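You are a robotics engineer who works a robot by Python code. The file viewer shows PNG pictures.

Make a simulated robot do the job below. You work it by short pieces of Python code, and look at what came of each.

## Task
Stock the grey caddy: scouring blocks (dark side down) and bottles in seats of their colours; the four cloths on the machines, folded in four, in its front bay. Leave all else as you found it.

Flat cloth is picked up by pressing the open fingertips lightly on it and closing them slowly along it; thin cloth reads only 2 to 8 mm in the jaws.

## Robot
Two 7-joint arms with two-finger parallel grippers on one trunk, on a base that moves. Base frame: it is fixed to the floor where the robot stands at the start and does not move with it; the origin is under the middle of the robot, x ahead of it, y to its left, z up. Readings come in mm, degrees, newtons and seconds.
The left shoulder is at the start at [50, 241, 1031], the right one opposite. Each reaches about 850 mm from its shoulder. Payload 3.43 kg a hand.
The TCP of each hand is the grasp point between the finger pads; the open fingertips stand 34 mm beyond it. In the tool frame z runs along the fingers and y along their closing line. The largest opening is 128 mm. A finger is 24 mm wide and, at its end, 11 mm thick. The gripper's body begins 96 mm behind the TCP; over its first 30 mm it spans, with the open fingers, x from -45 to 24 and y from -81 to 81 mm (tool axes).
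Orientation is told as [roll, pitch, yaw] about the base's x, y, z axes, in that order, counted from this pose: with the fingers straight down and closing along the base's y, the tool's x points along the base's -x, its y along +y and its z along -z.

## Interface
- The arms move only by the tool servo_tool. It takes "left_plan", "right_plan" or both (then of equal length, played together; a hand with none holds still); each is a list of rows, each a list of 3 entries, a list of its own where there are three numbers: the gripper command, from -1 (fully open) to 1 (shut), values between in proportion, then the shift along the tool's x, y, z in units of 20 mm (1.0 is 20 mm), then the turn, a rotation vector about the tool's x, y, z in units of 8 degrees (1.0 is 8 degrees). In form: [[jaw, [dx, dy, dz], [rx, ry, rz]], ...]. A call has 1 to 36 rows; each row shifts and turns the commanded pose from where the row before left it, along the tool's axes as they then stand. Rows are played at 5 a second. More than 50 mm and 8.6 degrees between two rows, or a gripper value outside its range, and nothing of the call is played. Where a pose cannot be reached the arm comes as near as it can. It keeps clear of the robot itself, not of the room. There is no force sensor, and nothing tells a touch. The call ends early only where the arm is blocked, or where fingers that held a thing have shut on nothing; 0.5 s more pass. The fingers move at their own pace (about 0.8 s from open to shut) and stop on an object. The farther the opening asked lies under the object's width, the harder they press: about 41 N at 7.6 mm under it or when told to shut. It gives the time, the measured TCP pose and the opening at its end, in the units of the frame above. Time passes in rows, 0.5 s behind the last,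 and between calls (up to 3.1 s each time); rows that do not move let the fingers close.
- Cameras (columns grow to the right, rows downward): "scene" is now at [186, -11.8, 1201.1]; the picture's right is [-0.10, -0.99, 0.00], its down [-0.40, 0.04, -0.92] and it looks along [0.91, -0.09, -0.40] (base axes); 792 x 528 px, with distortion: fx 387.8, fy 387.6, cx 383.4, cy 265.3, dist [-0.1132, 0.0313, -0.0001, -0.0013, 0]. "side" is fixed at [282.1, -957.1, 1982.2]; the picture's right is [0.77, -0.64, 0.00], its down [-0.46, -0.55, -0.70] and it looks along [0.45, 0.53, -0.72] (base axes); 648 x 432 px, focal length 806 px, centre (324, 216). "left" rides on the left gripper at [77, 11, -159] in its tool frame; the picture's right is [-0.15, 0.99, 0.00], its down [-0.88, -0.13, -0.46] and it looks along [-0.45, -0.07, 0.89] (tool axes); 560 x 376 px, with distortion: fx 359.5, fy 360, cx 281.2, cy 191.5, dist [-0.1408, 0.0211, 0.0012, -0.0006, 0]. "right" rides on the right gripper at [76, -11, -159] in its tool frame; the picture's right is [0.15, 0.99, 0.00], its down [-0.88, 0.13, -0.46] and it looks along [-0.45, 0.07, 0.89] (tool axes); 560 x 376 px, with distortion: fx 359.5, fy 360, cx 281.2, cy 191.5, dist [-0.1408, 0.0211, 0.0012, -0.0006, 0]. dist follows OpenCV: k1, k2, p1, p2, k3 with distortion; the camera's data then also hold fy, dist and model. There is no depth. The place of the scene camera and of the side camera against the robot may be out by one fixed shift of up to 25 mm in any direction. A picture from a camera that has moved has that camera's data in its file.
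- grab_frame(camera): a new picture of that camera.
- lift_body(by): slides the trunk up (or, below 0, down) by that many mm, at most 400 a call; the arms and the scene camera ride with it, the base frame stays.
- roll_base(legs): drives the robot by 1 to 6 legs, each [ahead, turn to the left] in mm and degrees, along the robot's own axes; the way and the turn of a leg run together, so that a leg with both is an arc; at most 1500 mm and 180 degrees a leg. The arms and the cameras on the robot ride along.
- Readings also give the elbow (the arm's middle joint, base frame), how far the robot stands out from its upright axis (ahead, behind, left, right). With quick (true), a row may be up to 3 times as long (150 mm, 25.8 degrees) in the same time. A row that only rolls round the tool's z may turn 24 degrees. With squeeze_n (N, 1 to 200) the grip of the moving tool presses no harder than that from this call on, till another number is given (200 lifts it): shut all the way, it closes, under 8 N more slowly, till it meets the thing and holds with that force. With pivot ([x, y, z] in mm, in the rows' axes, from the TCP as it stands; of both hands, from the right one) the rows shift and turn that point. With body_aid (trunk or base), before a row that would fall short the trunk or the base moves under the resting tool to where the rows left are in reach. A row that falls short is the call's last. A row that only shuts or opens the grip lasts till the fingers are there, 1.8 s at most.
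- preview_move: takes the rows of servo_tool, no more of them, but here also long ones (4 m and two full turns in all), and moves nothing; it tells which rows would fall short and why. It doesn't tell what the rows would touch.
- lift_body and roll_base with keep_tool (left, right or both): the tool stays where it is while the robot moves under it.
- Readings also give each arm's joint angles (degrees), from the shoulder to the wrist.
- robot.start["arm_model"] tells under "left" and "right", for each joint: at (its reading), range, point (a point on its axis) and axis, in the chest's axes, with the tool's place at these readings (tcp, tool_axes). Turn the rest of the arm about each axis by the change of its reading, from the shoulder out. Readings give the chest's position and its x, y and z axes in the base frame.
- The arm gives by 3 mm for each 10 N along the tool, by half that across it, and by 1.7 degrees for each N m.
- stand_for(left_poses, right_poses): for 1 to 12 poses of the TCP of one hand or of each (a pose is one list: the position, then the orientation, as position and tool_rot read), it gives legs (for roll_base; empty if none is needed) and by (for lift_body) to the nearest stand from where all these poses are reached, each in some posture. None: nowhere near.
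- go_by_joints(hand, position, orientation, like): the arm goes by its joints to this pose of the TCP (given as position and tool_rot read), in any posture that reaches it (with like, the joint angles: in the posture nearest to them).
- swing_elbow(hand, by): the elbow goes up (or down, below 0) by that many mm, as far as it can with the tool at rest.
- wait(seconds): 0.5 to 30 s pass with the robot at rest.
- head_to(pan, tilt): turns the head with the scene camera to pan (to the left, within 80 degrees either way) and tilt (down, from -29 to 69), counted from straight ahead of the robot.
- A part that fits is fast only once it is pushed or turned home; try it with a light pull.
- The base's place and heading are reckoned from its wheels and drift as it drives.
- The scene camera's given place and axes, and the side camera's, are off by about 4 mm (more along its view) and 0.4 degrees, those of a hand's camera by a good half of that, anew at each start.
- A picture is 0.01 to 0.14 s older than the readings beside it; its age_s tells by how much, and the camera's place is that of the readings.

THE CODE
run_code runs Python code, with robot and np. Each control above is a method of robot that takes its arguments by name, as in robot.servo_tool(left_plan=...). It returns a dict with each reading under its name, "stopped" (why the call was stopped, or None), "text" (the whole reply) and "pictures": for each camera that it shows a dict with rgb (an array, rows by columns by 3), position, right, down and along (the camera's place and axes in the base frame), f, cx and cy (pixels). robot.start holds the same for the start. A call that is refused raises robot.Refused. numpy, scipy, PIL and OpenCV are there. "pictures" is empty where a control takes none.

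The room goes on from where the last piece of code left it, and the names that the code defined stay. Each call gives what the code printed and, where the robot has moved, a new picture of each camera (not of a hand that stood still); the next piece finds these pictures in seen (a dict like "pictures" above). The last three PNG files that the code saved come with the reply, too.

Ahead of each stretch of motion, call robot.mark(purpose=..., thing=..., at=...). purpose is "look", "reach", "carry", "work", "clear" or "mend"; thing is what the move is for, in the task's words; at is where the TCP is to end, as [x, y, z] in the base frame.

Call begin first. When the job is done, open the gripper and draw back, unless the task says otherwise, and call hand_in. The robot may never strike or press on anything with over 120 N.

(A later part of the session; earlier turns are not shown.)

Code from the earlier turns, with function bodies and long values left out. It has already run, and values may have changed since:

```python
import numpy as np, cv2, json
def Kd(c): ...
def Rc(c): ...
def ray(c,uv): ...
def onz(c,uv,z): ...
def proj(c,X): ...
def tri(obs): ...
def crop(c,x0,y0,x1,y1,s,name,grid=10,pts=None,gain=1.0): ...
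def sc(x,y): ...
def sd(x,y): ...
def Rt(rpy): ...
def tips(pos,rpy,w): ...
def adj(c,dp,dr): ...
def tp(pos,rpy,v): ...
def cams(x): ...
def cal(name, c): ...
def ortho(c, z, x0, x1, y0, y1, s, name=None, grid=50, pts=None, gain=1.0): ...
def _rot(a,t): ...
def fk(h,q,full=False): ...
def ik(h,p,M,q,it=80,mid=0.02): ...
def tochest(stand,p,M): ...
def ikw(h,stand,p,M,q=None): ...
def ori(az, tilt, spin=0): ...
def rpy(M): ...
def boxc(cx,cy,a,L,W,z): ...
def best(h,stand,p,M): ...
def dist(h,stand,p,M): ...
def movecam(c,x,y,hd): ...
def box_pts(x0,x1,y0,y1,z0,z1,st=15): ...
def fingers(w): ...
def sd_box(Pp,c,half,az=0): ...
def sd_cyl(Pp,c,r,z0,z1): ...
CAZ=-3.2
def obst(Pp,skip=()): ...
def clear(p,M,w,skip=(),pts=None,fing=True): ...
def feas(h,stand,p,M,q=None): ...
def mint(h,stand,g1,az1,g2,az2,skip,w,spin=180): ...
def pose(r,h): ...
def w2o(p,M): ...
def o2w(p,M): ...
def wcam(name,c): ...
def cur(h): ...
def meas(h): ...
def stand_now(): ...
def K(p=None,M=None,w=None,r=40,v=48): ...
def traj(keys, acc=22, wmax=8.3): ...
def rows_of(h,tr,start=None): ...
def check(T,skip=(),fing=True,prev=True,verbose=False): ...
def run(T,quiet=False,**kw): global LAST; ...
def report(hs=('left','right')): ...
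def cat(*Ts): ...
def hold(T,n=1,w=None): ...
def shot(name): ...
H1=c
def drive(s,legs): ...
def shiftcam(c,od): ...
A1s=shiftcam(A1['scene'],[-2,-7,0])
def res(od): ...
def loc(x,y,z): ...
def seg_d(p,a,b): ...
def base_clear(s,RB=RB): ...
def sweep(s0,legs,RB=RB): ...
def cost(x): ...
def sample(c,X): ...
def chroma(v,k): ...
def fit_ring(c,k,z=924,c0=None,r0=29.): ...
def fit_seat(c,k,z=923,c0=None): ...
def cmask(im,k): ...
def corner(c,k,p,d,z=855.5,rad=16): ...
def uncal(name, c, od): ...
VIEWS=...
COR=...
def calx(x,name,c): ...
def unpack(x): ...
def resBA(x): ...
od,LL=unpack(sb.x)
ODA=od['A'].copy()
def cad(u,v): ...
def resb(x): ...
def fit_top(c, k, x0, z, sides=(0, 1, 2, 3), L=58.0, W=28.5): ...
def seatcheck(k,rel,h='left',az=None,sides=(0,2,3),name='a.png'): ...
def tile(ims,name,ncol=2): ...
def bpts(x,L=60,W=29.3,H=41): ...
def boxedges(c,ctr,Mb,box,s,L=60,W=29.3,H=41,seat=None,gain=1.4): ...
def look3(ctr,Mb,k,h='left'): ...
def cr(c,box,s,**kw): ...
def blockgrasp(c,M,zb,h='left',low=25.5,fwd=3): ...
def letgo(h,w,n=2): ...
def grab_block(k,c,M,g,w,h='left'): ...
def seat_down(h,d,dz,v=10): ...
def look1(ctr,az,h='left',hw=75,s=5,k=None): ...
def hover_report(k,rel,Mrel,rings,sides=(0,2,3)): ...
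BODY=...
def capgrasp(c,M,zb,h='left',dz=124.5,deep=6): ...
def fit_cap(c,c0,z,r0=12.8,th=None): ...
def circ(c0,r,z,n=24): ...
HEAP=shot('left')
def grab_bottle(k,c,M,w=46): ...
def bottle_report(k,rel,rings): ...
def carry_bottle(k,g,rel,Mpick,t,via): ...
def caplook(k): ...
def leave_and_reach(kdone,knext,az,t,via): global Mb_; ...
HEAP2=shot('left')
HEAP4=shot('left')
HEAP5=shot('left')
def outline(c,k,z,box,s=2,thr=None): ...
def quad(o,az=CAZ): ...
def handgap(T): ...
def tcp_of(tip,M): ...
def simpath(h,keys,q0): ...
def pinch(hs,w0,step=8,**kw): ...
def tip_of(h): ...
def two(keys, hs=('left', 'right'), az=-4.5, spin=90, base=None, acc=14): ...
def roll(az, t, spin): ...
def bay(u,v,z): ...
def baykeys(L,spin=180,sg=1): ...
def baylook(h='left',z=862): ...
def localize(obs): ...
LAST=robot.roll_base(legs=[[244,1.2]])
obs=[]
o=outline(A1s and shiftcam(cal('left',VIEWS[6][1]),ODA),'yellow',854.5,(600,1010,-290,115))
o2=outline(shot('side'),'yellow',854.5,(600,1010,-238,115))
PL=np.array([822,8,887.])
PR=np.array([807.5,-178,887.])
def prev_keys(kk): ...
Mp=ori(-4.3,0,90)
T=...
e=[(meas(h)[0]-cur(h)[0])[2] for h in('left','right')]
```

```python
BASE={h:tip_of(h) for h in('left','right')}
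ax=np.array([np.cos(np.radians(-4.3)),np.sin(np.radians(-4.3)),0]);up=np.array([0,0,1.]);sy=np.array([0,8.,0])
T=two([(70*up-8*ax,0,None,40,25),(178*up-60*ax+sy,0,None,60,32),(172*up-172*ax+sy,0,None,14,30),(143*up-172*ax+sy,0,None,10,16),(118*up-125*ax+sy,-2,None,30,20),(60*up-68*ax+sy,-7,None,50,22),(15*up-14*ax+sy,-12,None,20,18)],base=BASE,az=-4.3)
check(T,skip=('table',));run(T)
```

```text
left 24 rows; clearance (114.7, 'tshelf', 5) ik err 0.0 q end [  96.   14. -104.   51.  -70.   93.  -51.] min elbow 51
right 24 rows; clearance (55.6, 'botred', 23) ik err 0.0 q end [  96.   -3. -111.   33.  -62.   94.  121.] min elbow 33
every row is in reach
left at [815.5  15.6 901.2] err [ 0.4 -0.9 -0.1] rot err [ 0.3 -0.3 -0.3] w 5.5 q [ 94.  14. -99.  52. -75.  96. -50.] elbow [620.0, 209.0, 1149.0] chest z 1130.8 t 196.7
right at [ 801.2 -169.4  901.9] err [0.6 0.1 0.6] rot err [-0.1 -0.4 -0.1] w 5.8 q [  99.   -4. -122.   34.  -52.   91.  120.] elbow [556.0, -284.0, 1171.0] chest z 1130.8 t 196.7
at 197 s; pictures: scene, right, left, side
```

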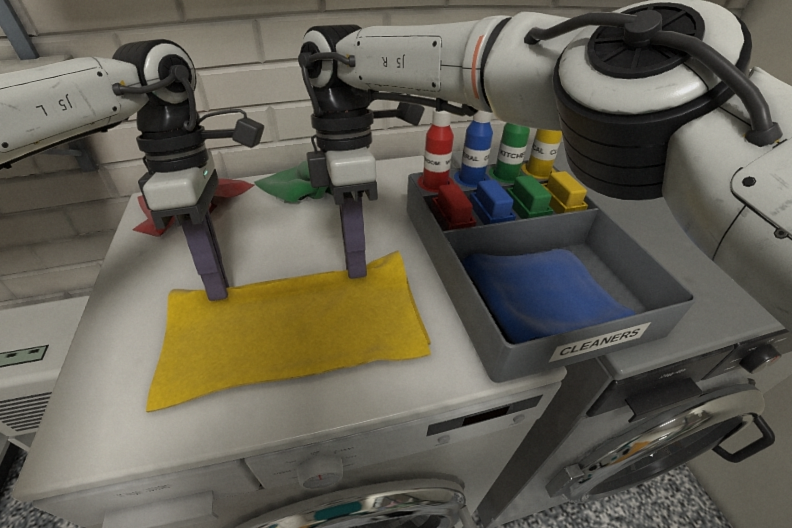

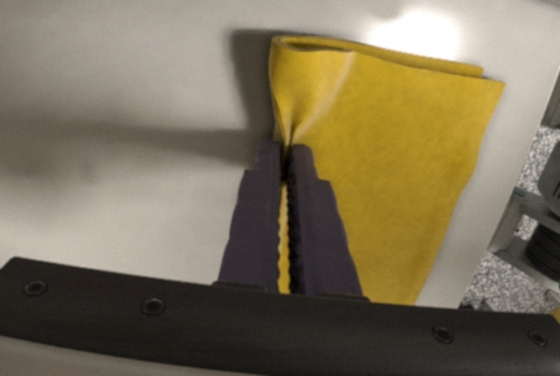

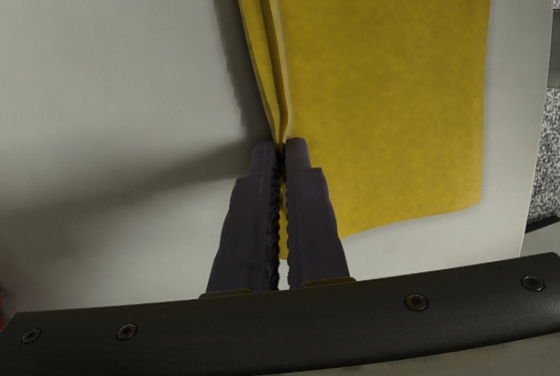

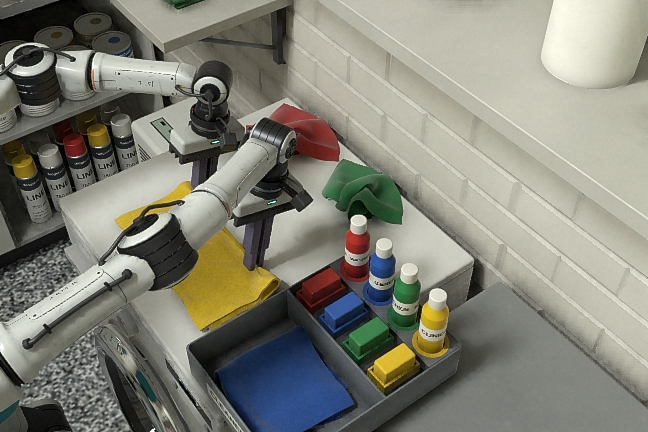

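```python
robot.mark(purpose='clear',thing='yellow cloth',at=w2o(cur('left')[0]+[10,0,55],Mp)[0].tolist())
run({h:[(*cur(h),30)] for h in('left','right')},quiet=True)
(pl_,Ml),(pr_,Mr_)=cur('left'),cur('right')
T=traj({'left':[K(pl_+[14,0,22],ori(-4.3,-9,90),w=40,r=15,v=20),K(pl_+[8,6,70],ori(-4.3,-3,92),w=46,r=35,v=35),K([790,135,1040],ori(-4,20,175),w=50)],
        'right':[K(pr_+[14,0,22],ori(-4.3,-9,90),w=40),K(pr_+[6,2,72],ori(-4.3,-3,92),w=44),K([745,-72,1010],ori(-4.3,0,180),w=42)]})
check(T,skip=('table',));print(handgap(T))
robot.mark(purpose='reach',thing='yellow cloth',at=w2o([745,-72,888],Mp)[0].tolist())
run(T)
tile([ortho(shot(n),857,600,900,-280,130,1.8,gain=1.3) for n in('right','scene')],'a.png')
tile([cr(HEAP,(80,25,300,195),4,gain=1.6,grid=0),cr(HEAP,(280,50,500,220),4,gain=1.9,grid=0),cr(H1,(170,0,400,120),4,gain=1.8,grid=0),cr(HEAP4,(15,90,225,250),4,gain=1.8,grid=0)],'b.png')
```

```text
left 15 rows; clearance (72.3, 'lshelf', 10) ik err 0.0 q end [116.  50. -99. 104. -88.  85.  51.] min elbow 51
right 15 rows; clearance (55.5, 'botred', 0) ik err 0.0 q end [110.   0. -99.  64. -68.  91.  59.] min elbow 33
every row is in reach
29.0
left at [ 790.1  135.  1040.5] err [0.1 0.  0.5] rot err [ 0.  -0.3 -0.1] w 48.5 q [ 117.   50. -101.  104.  -88.   84.   51.] elbow [529.0, 393.0, 1225.0] chest z 1130.7 t 200.9
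right at [ 745.1  -72.2 1010.2] err [ 0.1 -0.2  0.2] rot err [ 0.   0.  -0.2] w 43.8 q [ 114.   -1. -107.   64.  -61.   87.   58.] elbow [533.0, -297.0, 1253.0] chest z 1130.7 t 200.9
at 201 s; pictures: scene, right, left, side, a.png, b.png
```

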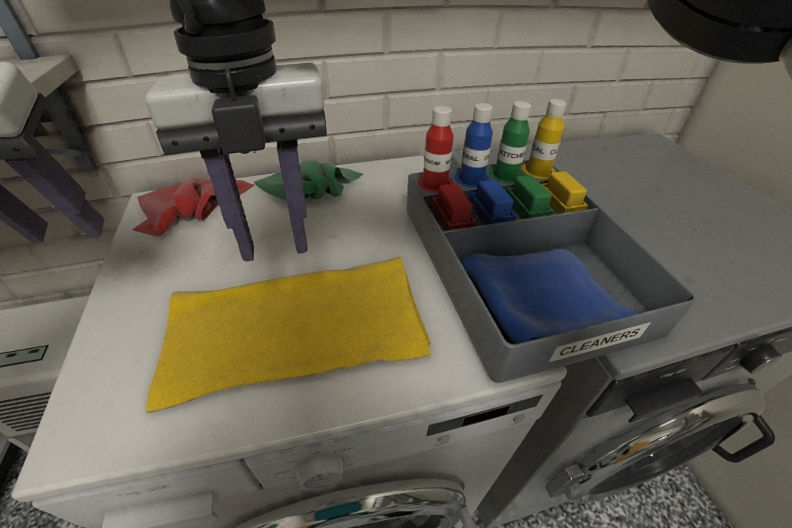

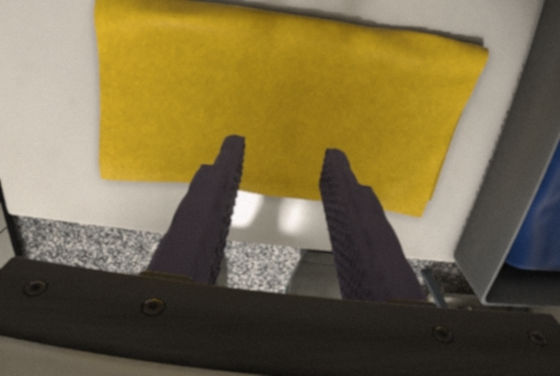

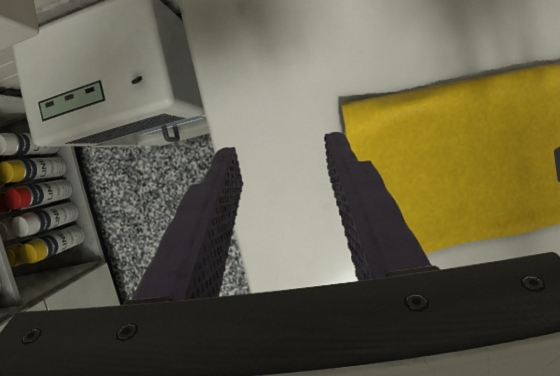

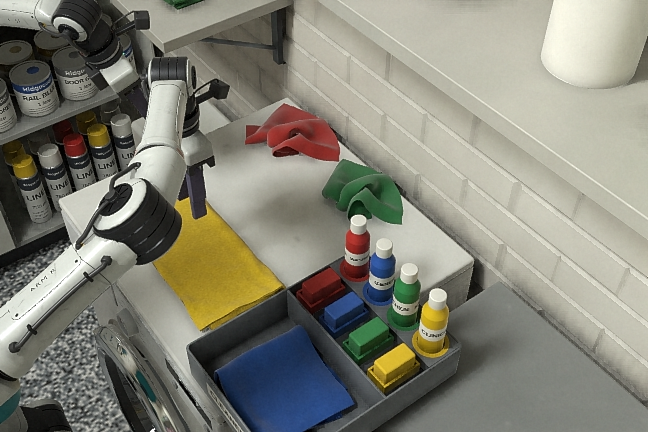

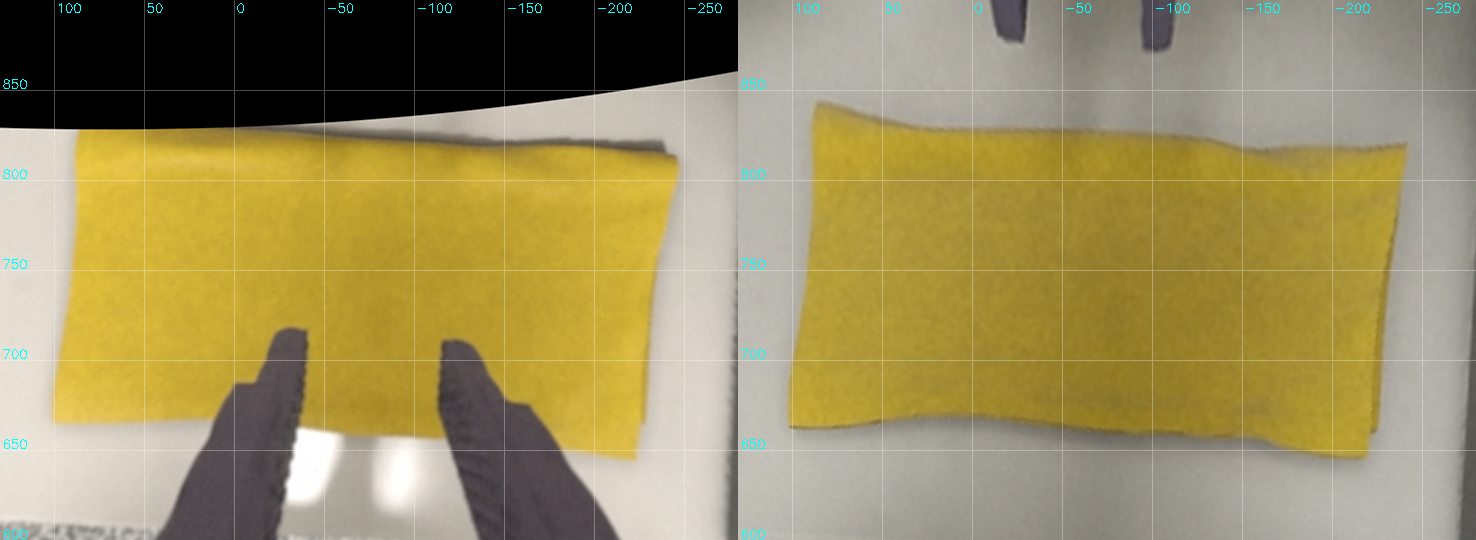

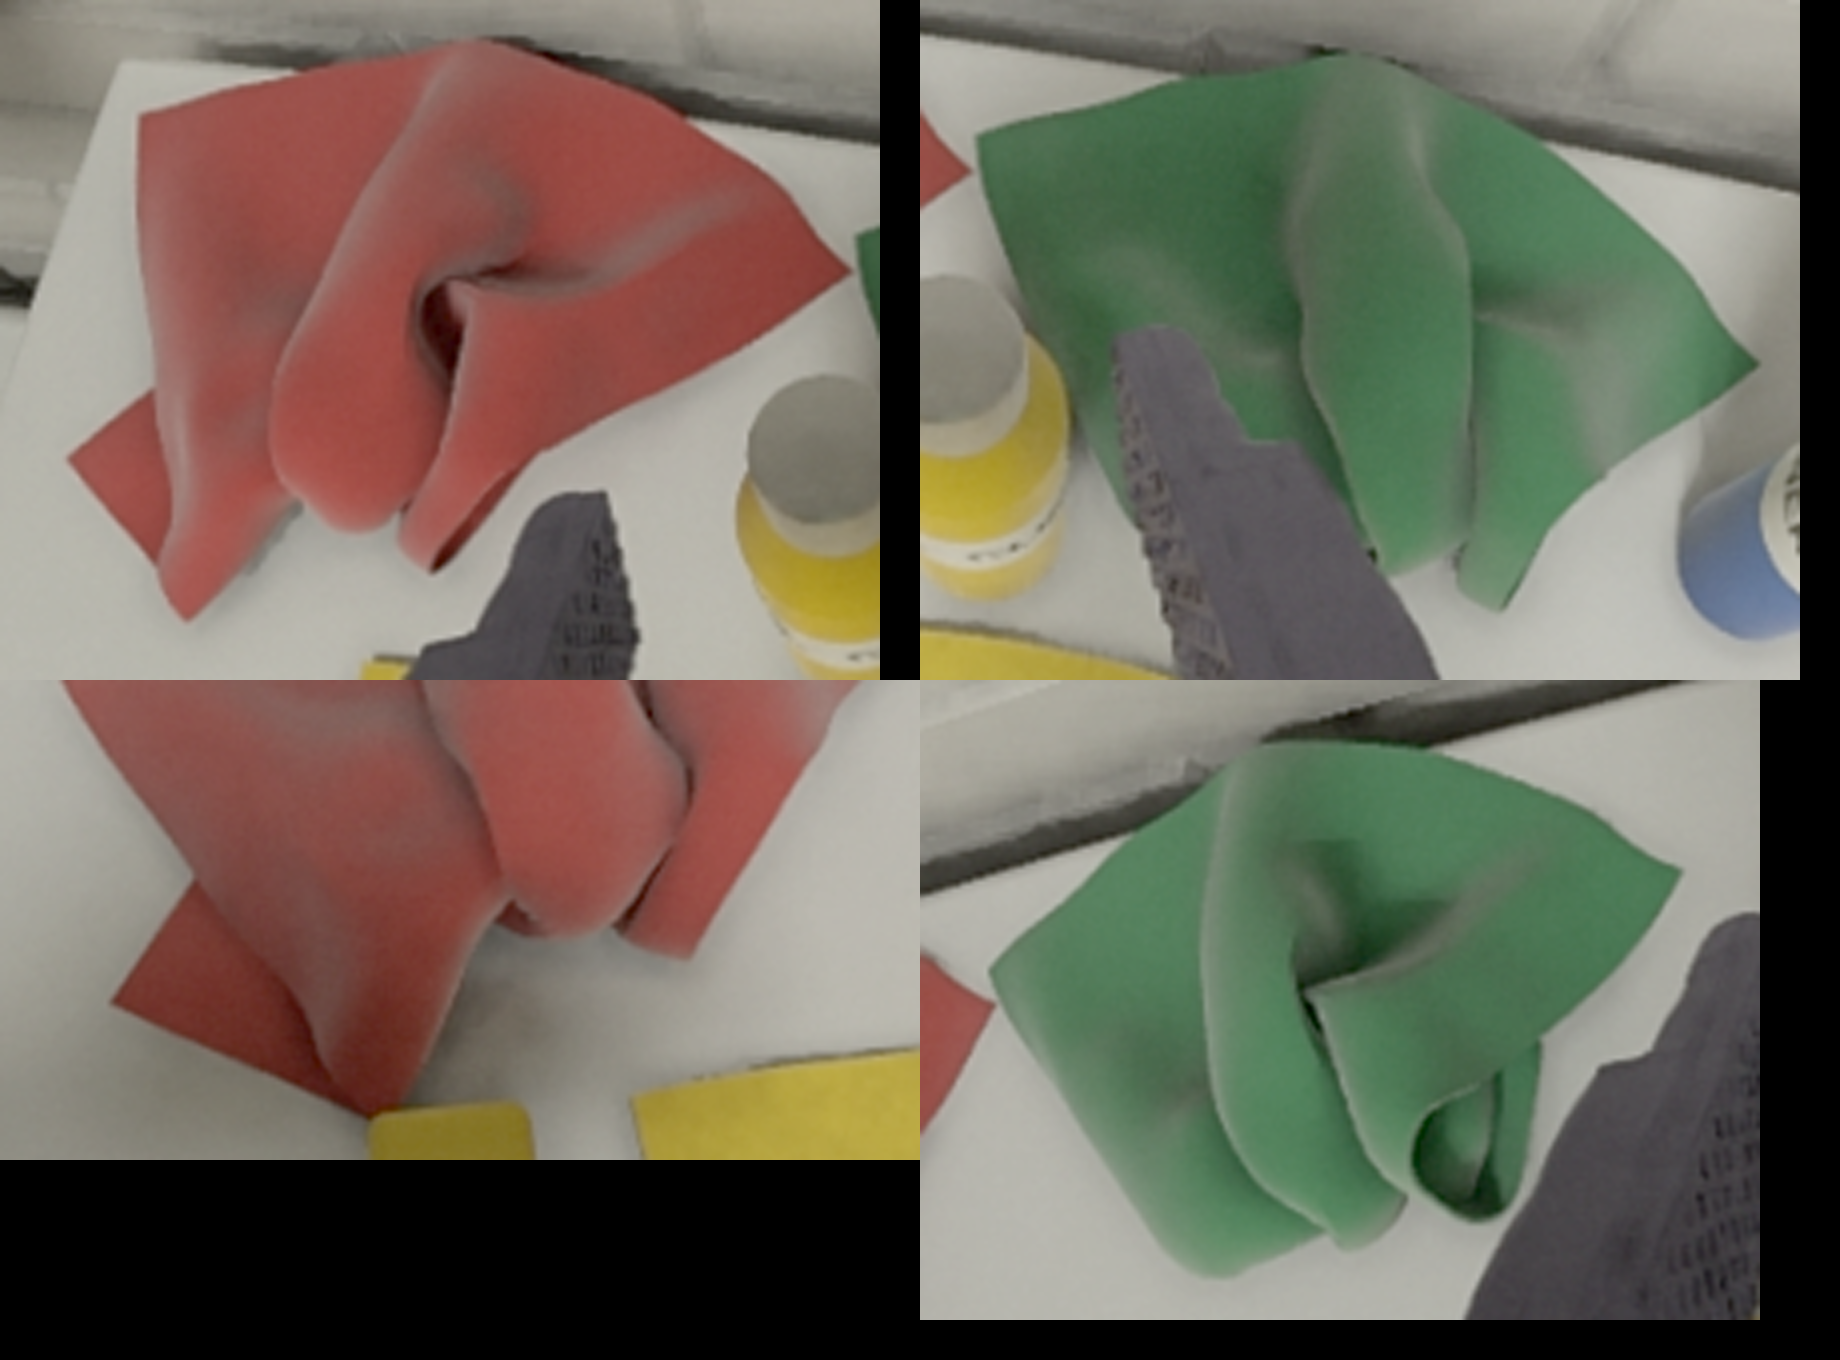

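```python
def second_pinch(h,xy,az,thing,w=42):
    M2=ori(az,0,180);P2=np.r_[xy,888.3]
    T=traj({h:[K(P2+[0,0,22],M2,w=w,r=15,v=45),K(P2,M2,w=w,v=10)]})
    robot.mark(purpose='reach',thing=thing,at=w2o(P2,M2)[0].tolist());run(T)
    e=(meas(h)[0]-cur(h)[0])[2]
    if not .8<e<5:return False
    robot.mark(purpose='work',thing=thing+', second fold',at=w2o(P2+[0,0,180],M2)[0].tolist())
    pinch((h,),w,step=7,squeeze_n=35);return LAST[h+'_gripper_width']>7.3
if second_pinch('right',(747,-70.5),-4,'yellow cloth'):
    b=tip_of('right');M2=cur('right')[1]
    T=traj({'right':[K(tcp_of(b+[0,0,70],M2),M2,r=40,v=24),K(tcp_of(b+[-15,-20,180],M2),M2,r=50,v=30)]+baykeys([(5,225,1040,0,20,28)])},acc=14)
    check(T,skip=('table',),prev=False);run(T)
    tile([cr(shot('right'),(150,0,410,270),3,gain=1.4,grid=0),cr(shot('side'),(150,200,330,400),4,gain=1.4,grid=0)],'a.png')
```

```text
right at [747.4 -69.9 890.5] err [0.4 0.6 2.2] rot err [0. 0. 0.] w 39.8 q [ 104.   -2. -113.   67.  -68.   75.   60.] elbow [552.0, -297.0, 1196.0] chest z 1130.7 t 202.7
right at [747.5 -70.  890.6] err [0.5 0.5 2.3] rot err [ 0.1 -0.3  0. ] w 10.5 q [ 105.   -2. -114.   68.  -66.   74.   60.] elbow [551.0, -296.0, 1202.0] chest z 1130.8 t 205.0
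right 11 rows; clearance (141.2, 'tshelf', 6) ik err 0.0 q end [ 121.   21. -101.   83.  -61.   94.   57.] min elbow 66
right at [ 699.8 -182.5 1074.2] err [ 0.5 -0.1  0.2] rot err [ 0.1 -0.1  0.1] w 10.2 q [ 123.   20. -105.   84.  -59.   92.   56.] elbow [486.0, -406.0, 1290.0] chest z 1130.7 t 207.7
at 208 s; pictures: scene, right, side, a.png
```

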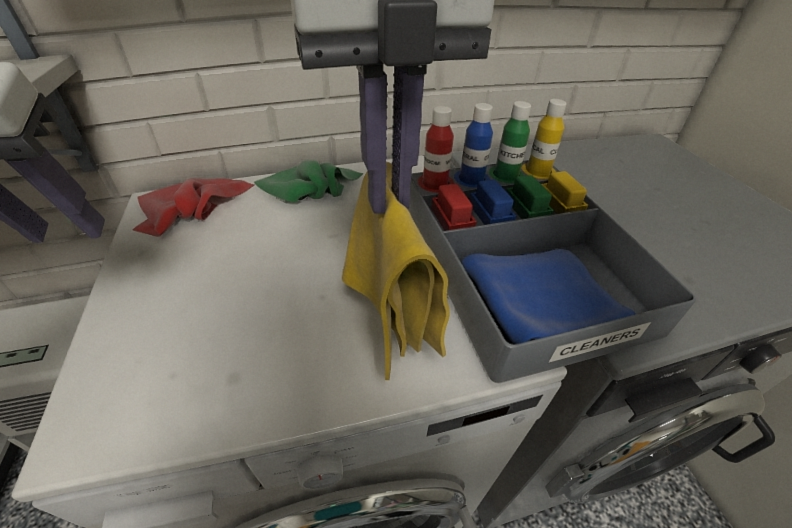

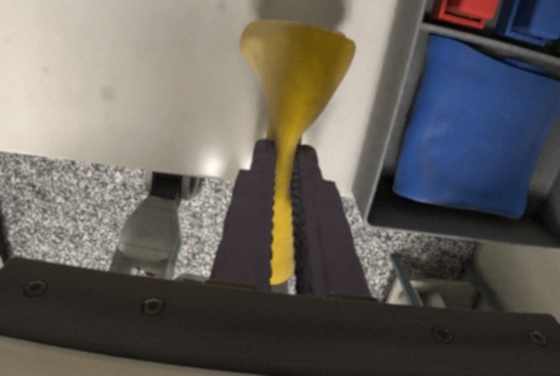

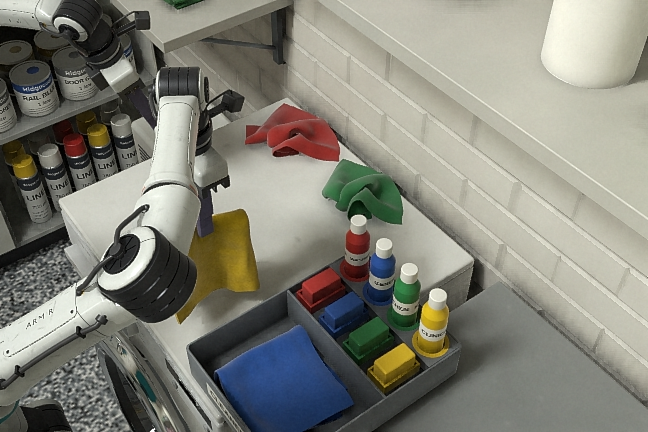

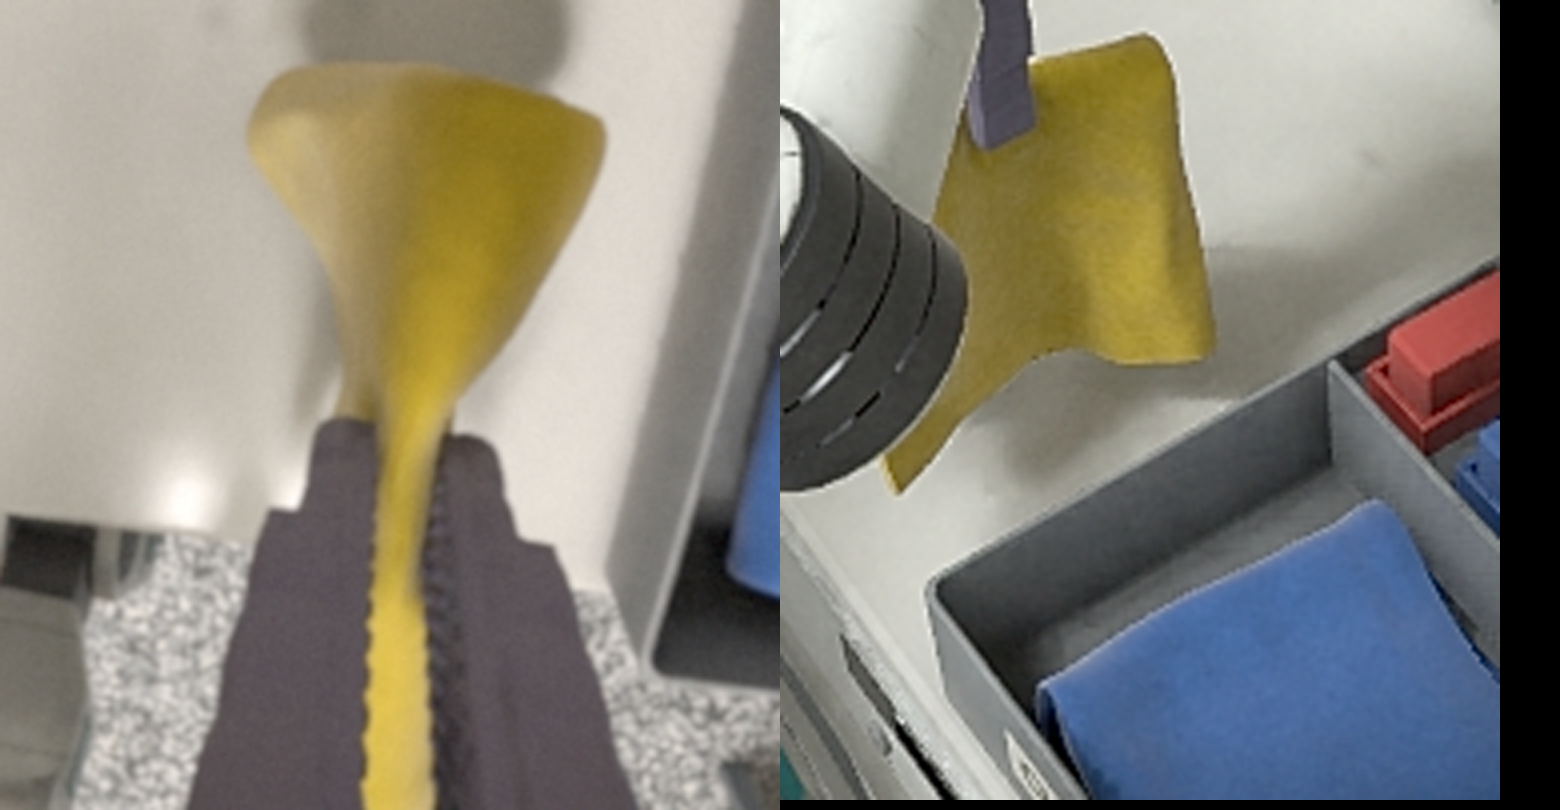

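```python
cs,cd,ch=shot('scene'),shot('side'),shot('right')
print(tri([(cs,(466,255)),(cd,(298,325)),(ch,(432,37))]),tri([(cd,(215,373)),(ch,(393,192))]))
SW=[(4,127,1019,-4,40,26),(4,72,1002,-10,40,24),(4,40,962,-16,30,22),(4,20,930,-20,25,20),(4,-25,910,-20,30,18),(4,-70,896,-18,20,16)]
T=traj({'right':baykeys(SW)},acc=14);check(T)
robot.mark(purpose='carry',thing='yellow cloth',at=w2o(*T['right'][-1][:2])[0].tolist())
run(T);baylook('right',z=875)
```

```text
(array([ 774.1, -323.8,  873.2]), [array([-1.1,  2. ]), array([-0. , -1.1]), array([3.6, 0.3])]) (array([ 610.1, -316.6,  879. ]), [array([-1., -0.]), array([ 1.1, -1. ])])
right 18 rows; clearance (27.9, 'caddyR', 17) ik err 0.0 q end [ 98.  65. -98.  80. -69.  87.  10.] min elbow 80
every row is in reach
right at [ 681.  -487.6  928.1] err [-0.2 -0.3 -0.2] rot err [-0.1  0.1 -0.1] w 7.5 q [ 107.   64. -110.   80.  -64.   84.    9.] elbow [358.0, -573.0, 1168.0] chest z 1131.3 t 214.1
at 214 s; pictures: scene, right, side, a.png
```

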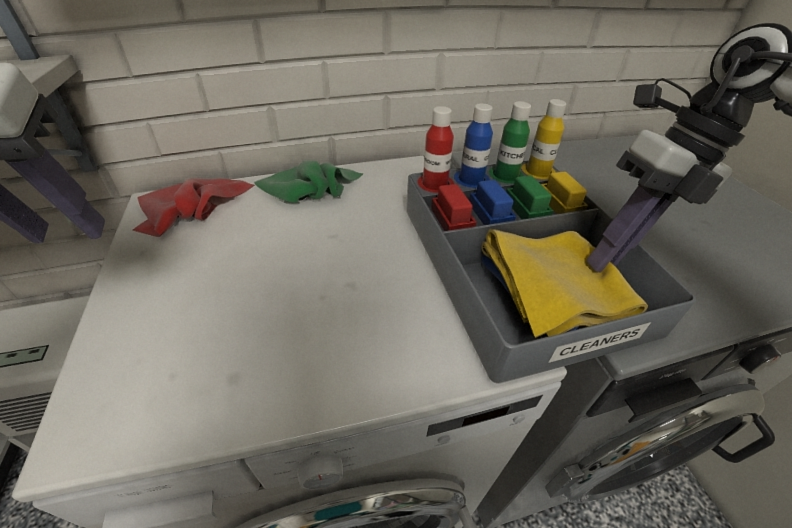

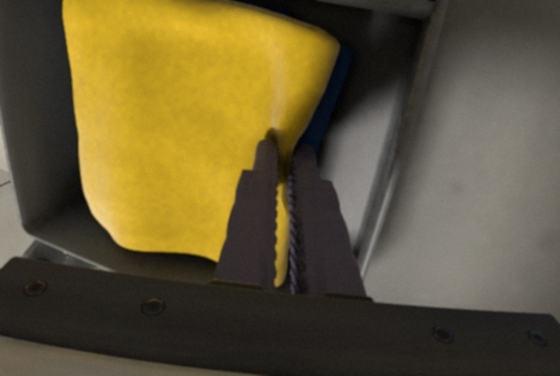

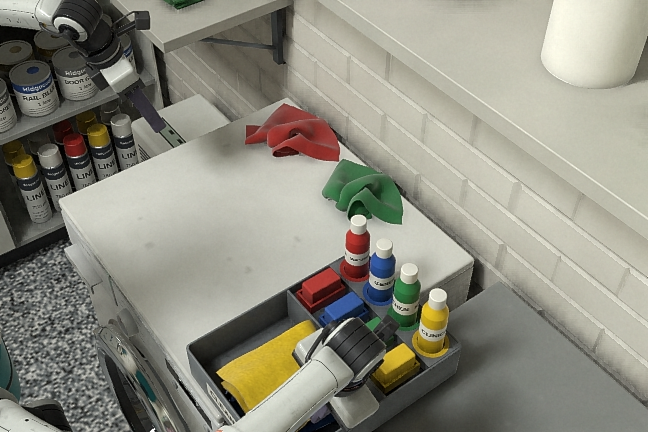

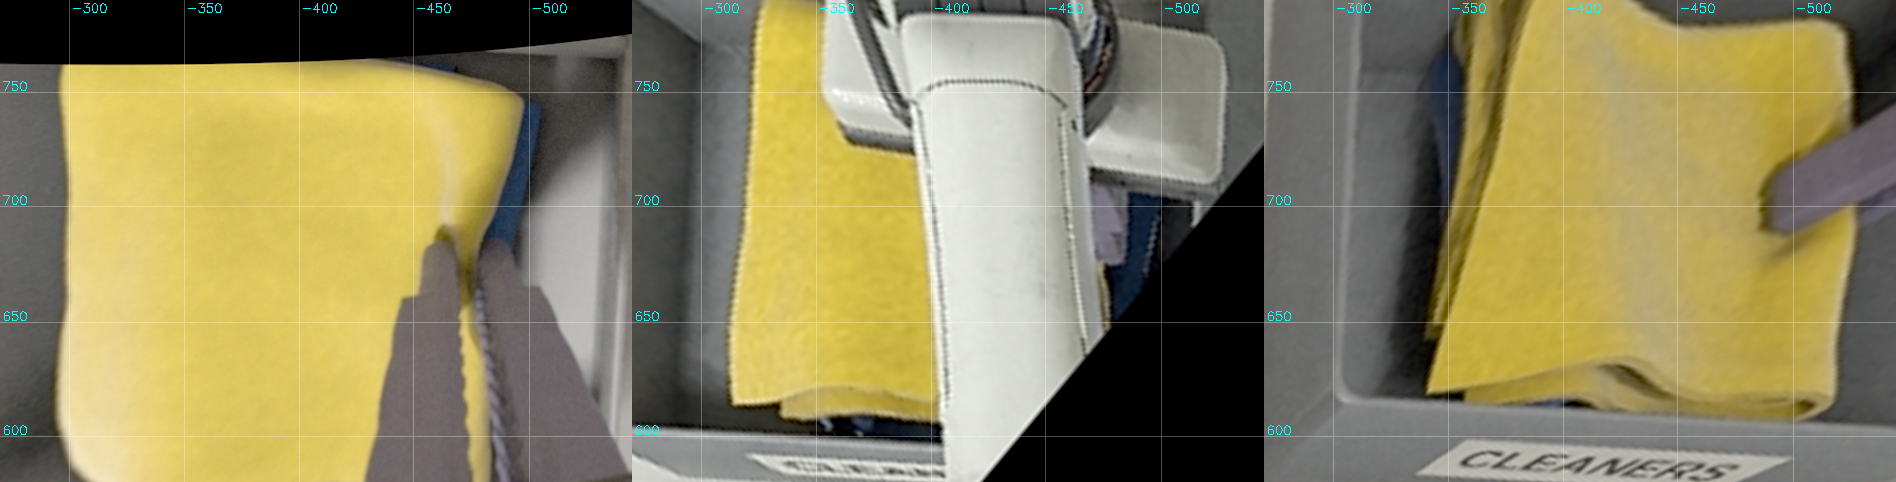

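```python
cs=shot('scene');cd=shot('side')
tile([ortho(c,z,980,1170,-280,-20,2.3,gain=1.7,grid=20) for z in(854,895) for c in(HEAP,HEAP2,HEAP5)],'a.png',3)
tile([cr(cs,(245,145,375,215),7,gain=1.5),cr(cd,(315,150,410,230),7,gain=1.3)],'b.png')
```

```text
at 215 s; pictures: a.png, b.png
```

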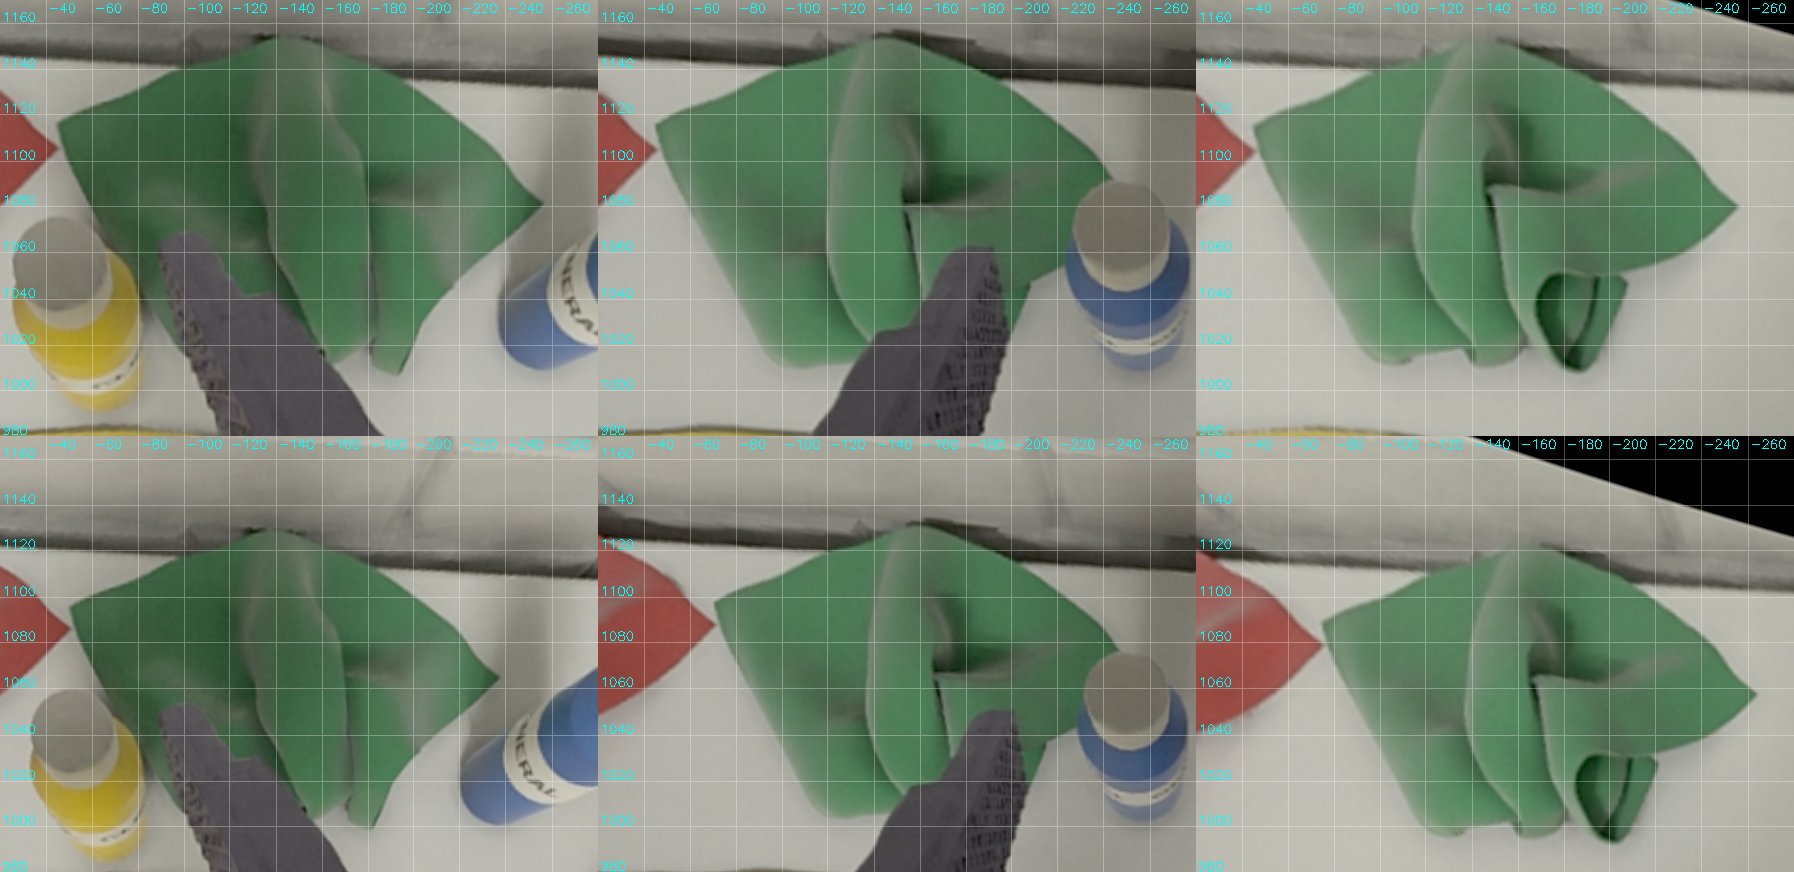

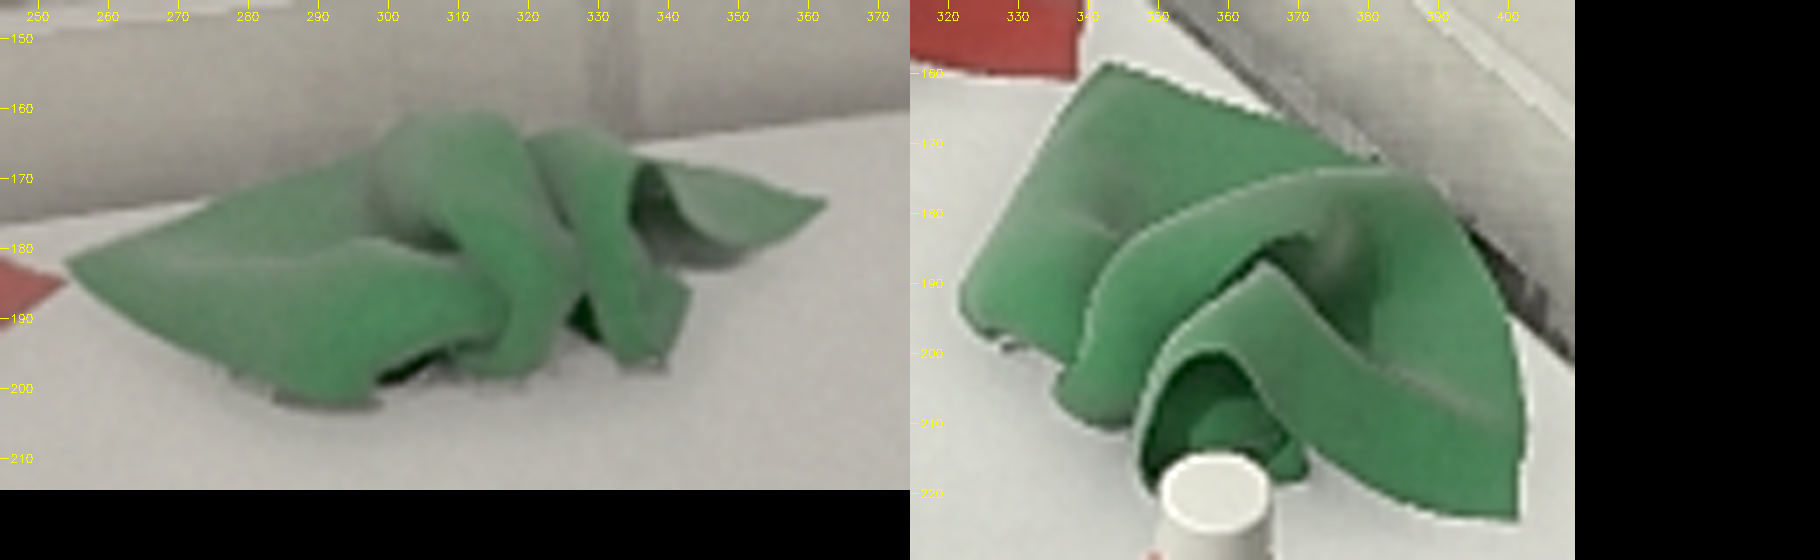

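```python
pc,Mc=cur('right')
robot.mark(purpose='clear',thing='yellow cloth',at=w2o(pc+[0,0,100],Mc)[0].tolist())
run({'right':[(pc,Mc,28)]},quiet=True)
Mh=ori(7,52,180);tipg=np.array([1040,-153,876.]);g=tcp_of(tipg,Mh);hov=g-55*Mh[:,2]+[0,0,10]
T=traj({'right':[K(pc-40*Mc[:,2],w=32,r=20,v=22),K(pc+[0,5,115],roll(CAZ,-10,180),w=40,r=80),K([790,-200,1020],ori(3,28,180),w=46,r=120),K(hov,Mh,w=46)]})
check(T);print(clear(g,Mh,46))
from scipy.spatial import cKDTree
pL,ML=cur('left');print('gap',min(cKDTree(BODY@ML.T+pL).query(BODY@M.T+p)[0].min() for p,M,w in T['right']))
robot.mark(purpose='reach',thing='green cloth',at=w2o(g,Mh)[0].tolist())
run(T)
c=shot('right')
tile([ortho(c,z,980,1170,-280,-20,2.6,gain=1.5,grid=20,pts=[tipg]) for z in(854,890)],'a.png',2)
```

```text
right 15 rows; clearance (13.5, 'caddyR', 0) ik err 0.0 q end [  93.   13. -104.   66. -127.   43.   62.] min elbow 66
every row is in reach
(np.float64(14.5), 'table')
gap 159.1508339793964
right at [ 970.5 -160.7  941.5] err [0.1 0.9 0.7] rot err [ 0.1 -0.1 -0. ] w 45.5 q [  98.   11. -114.   66. -122.   39.   67.] elbow [546.0, -366.0, 1166.0] chest z 1131.0 t 219.1
at 219 s; pictures: scene, right, side, a.png
```

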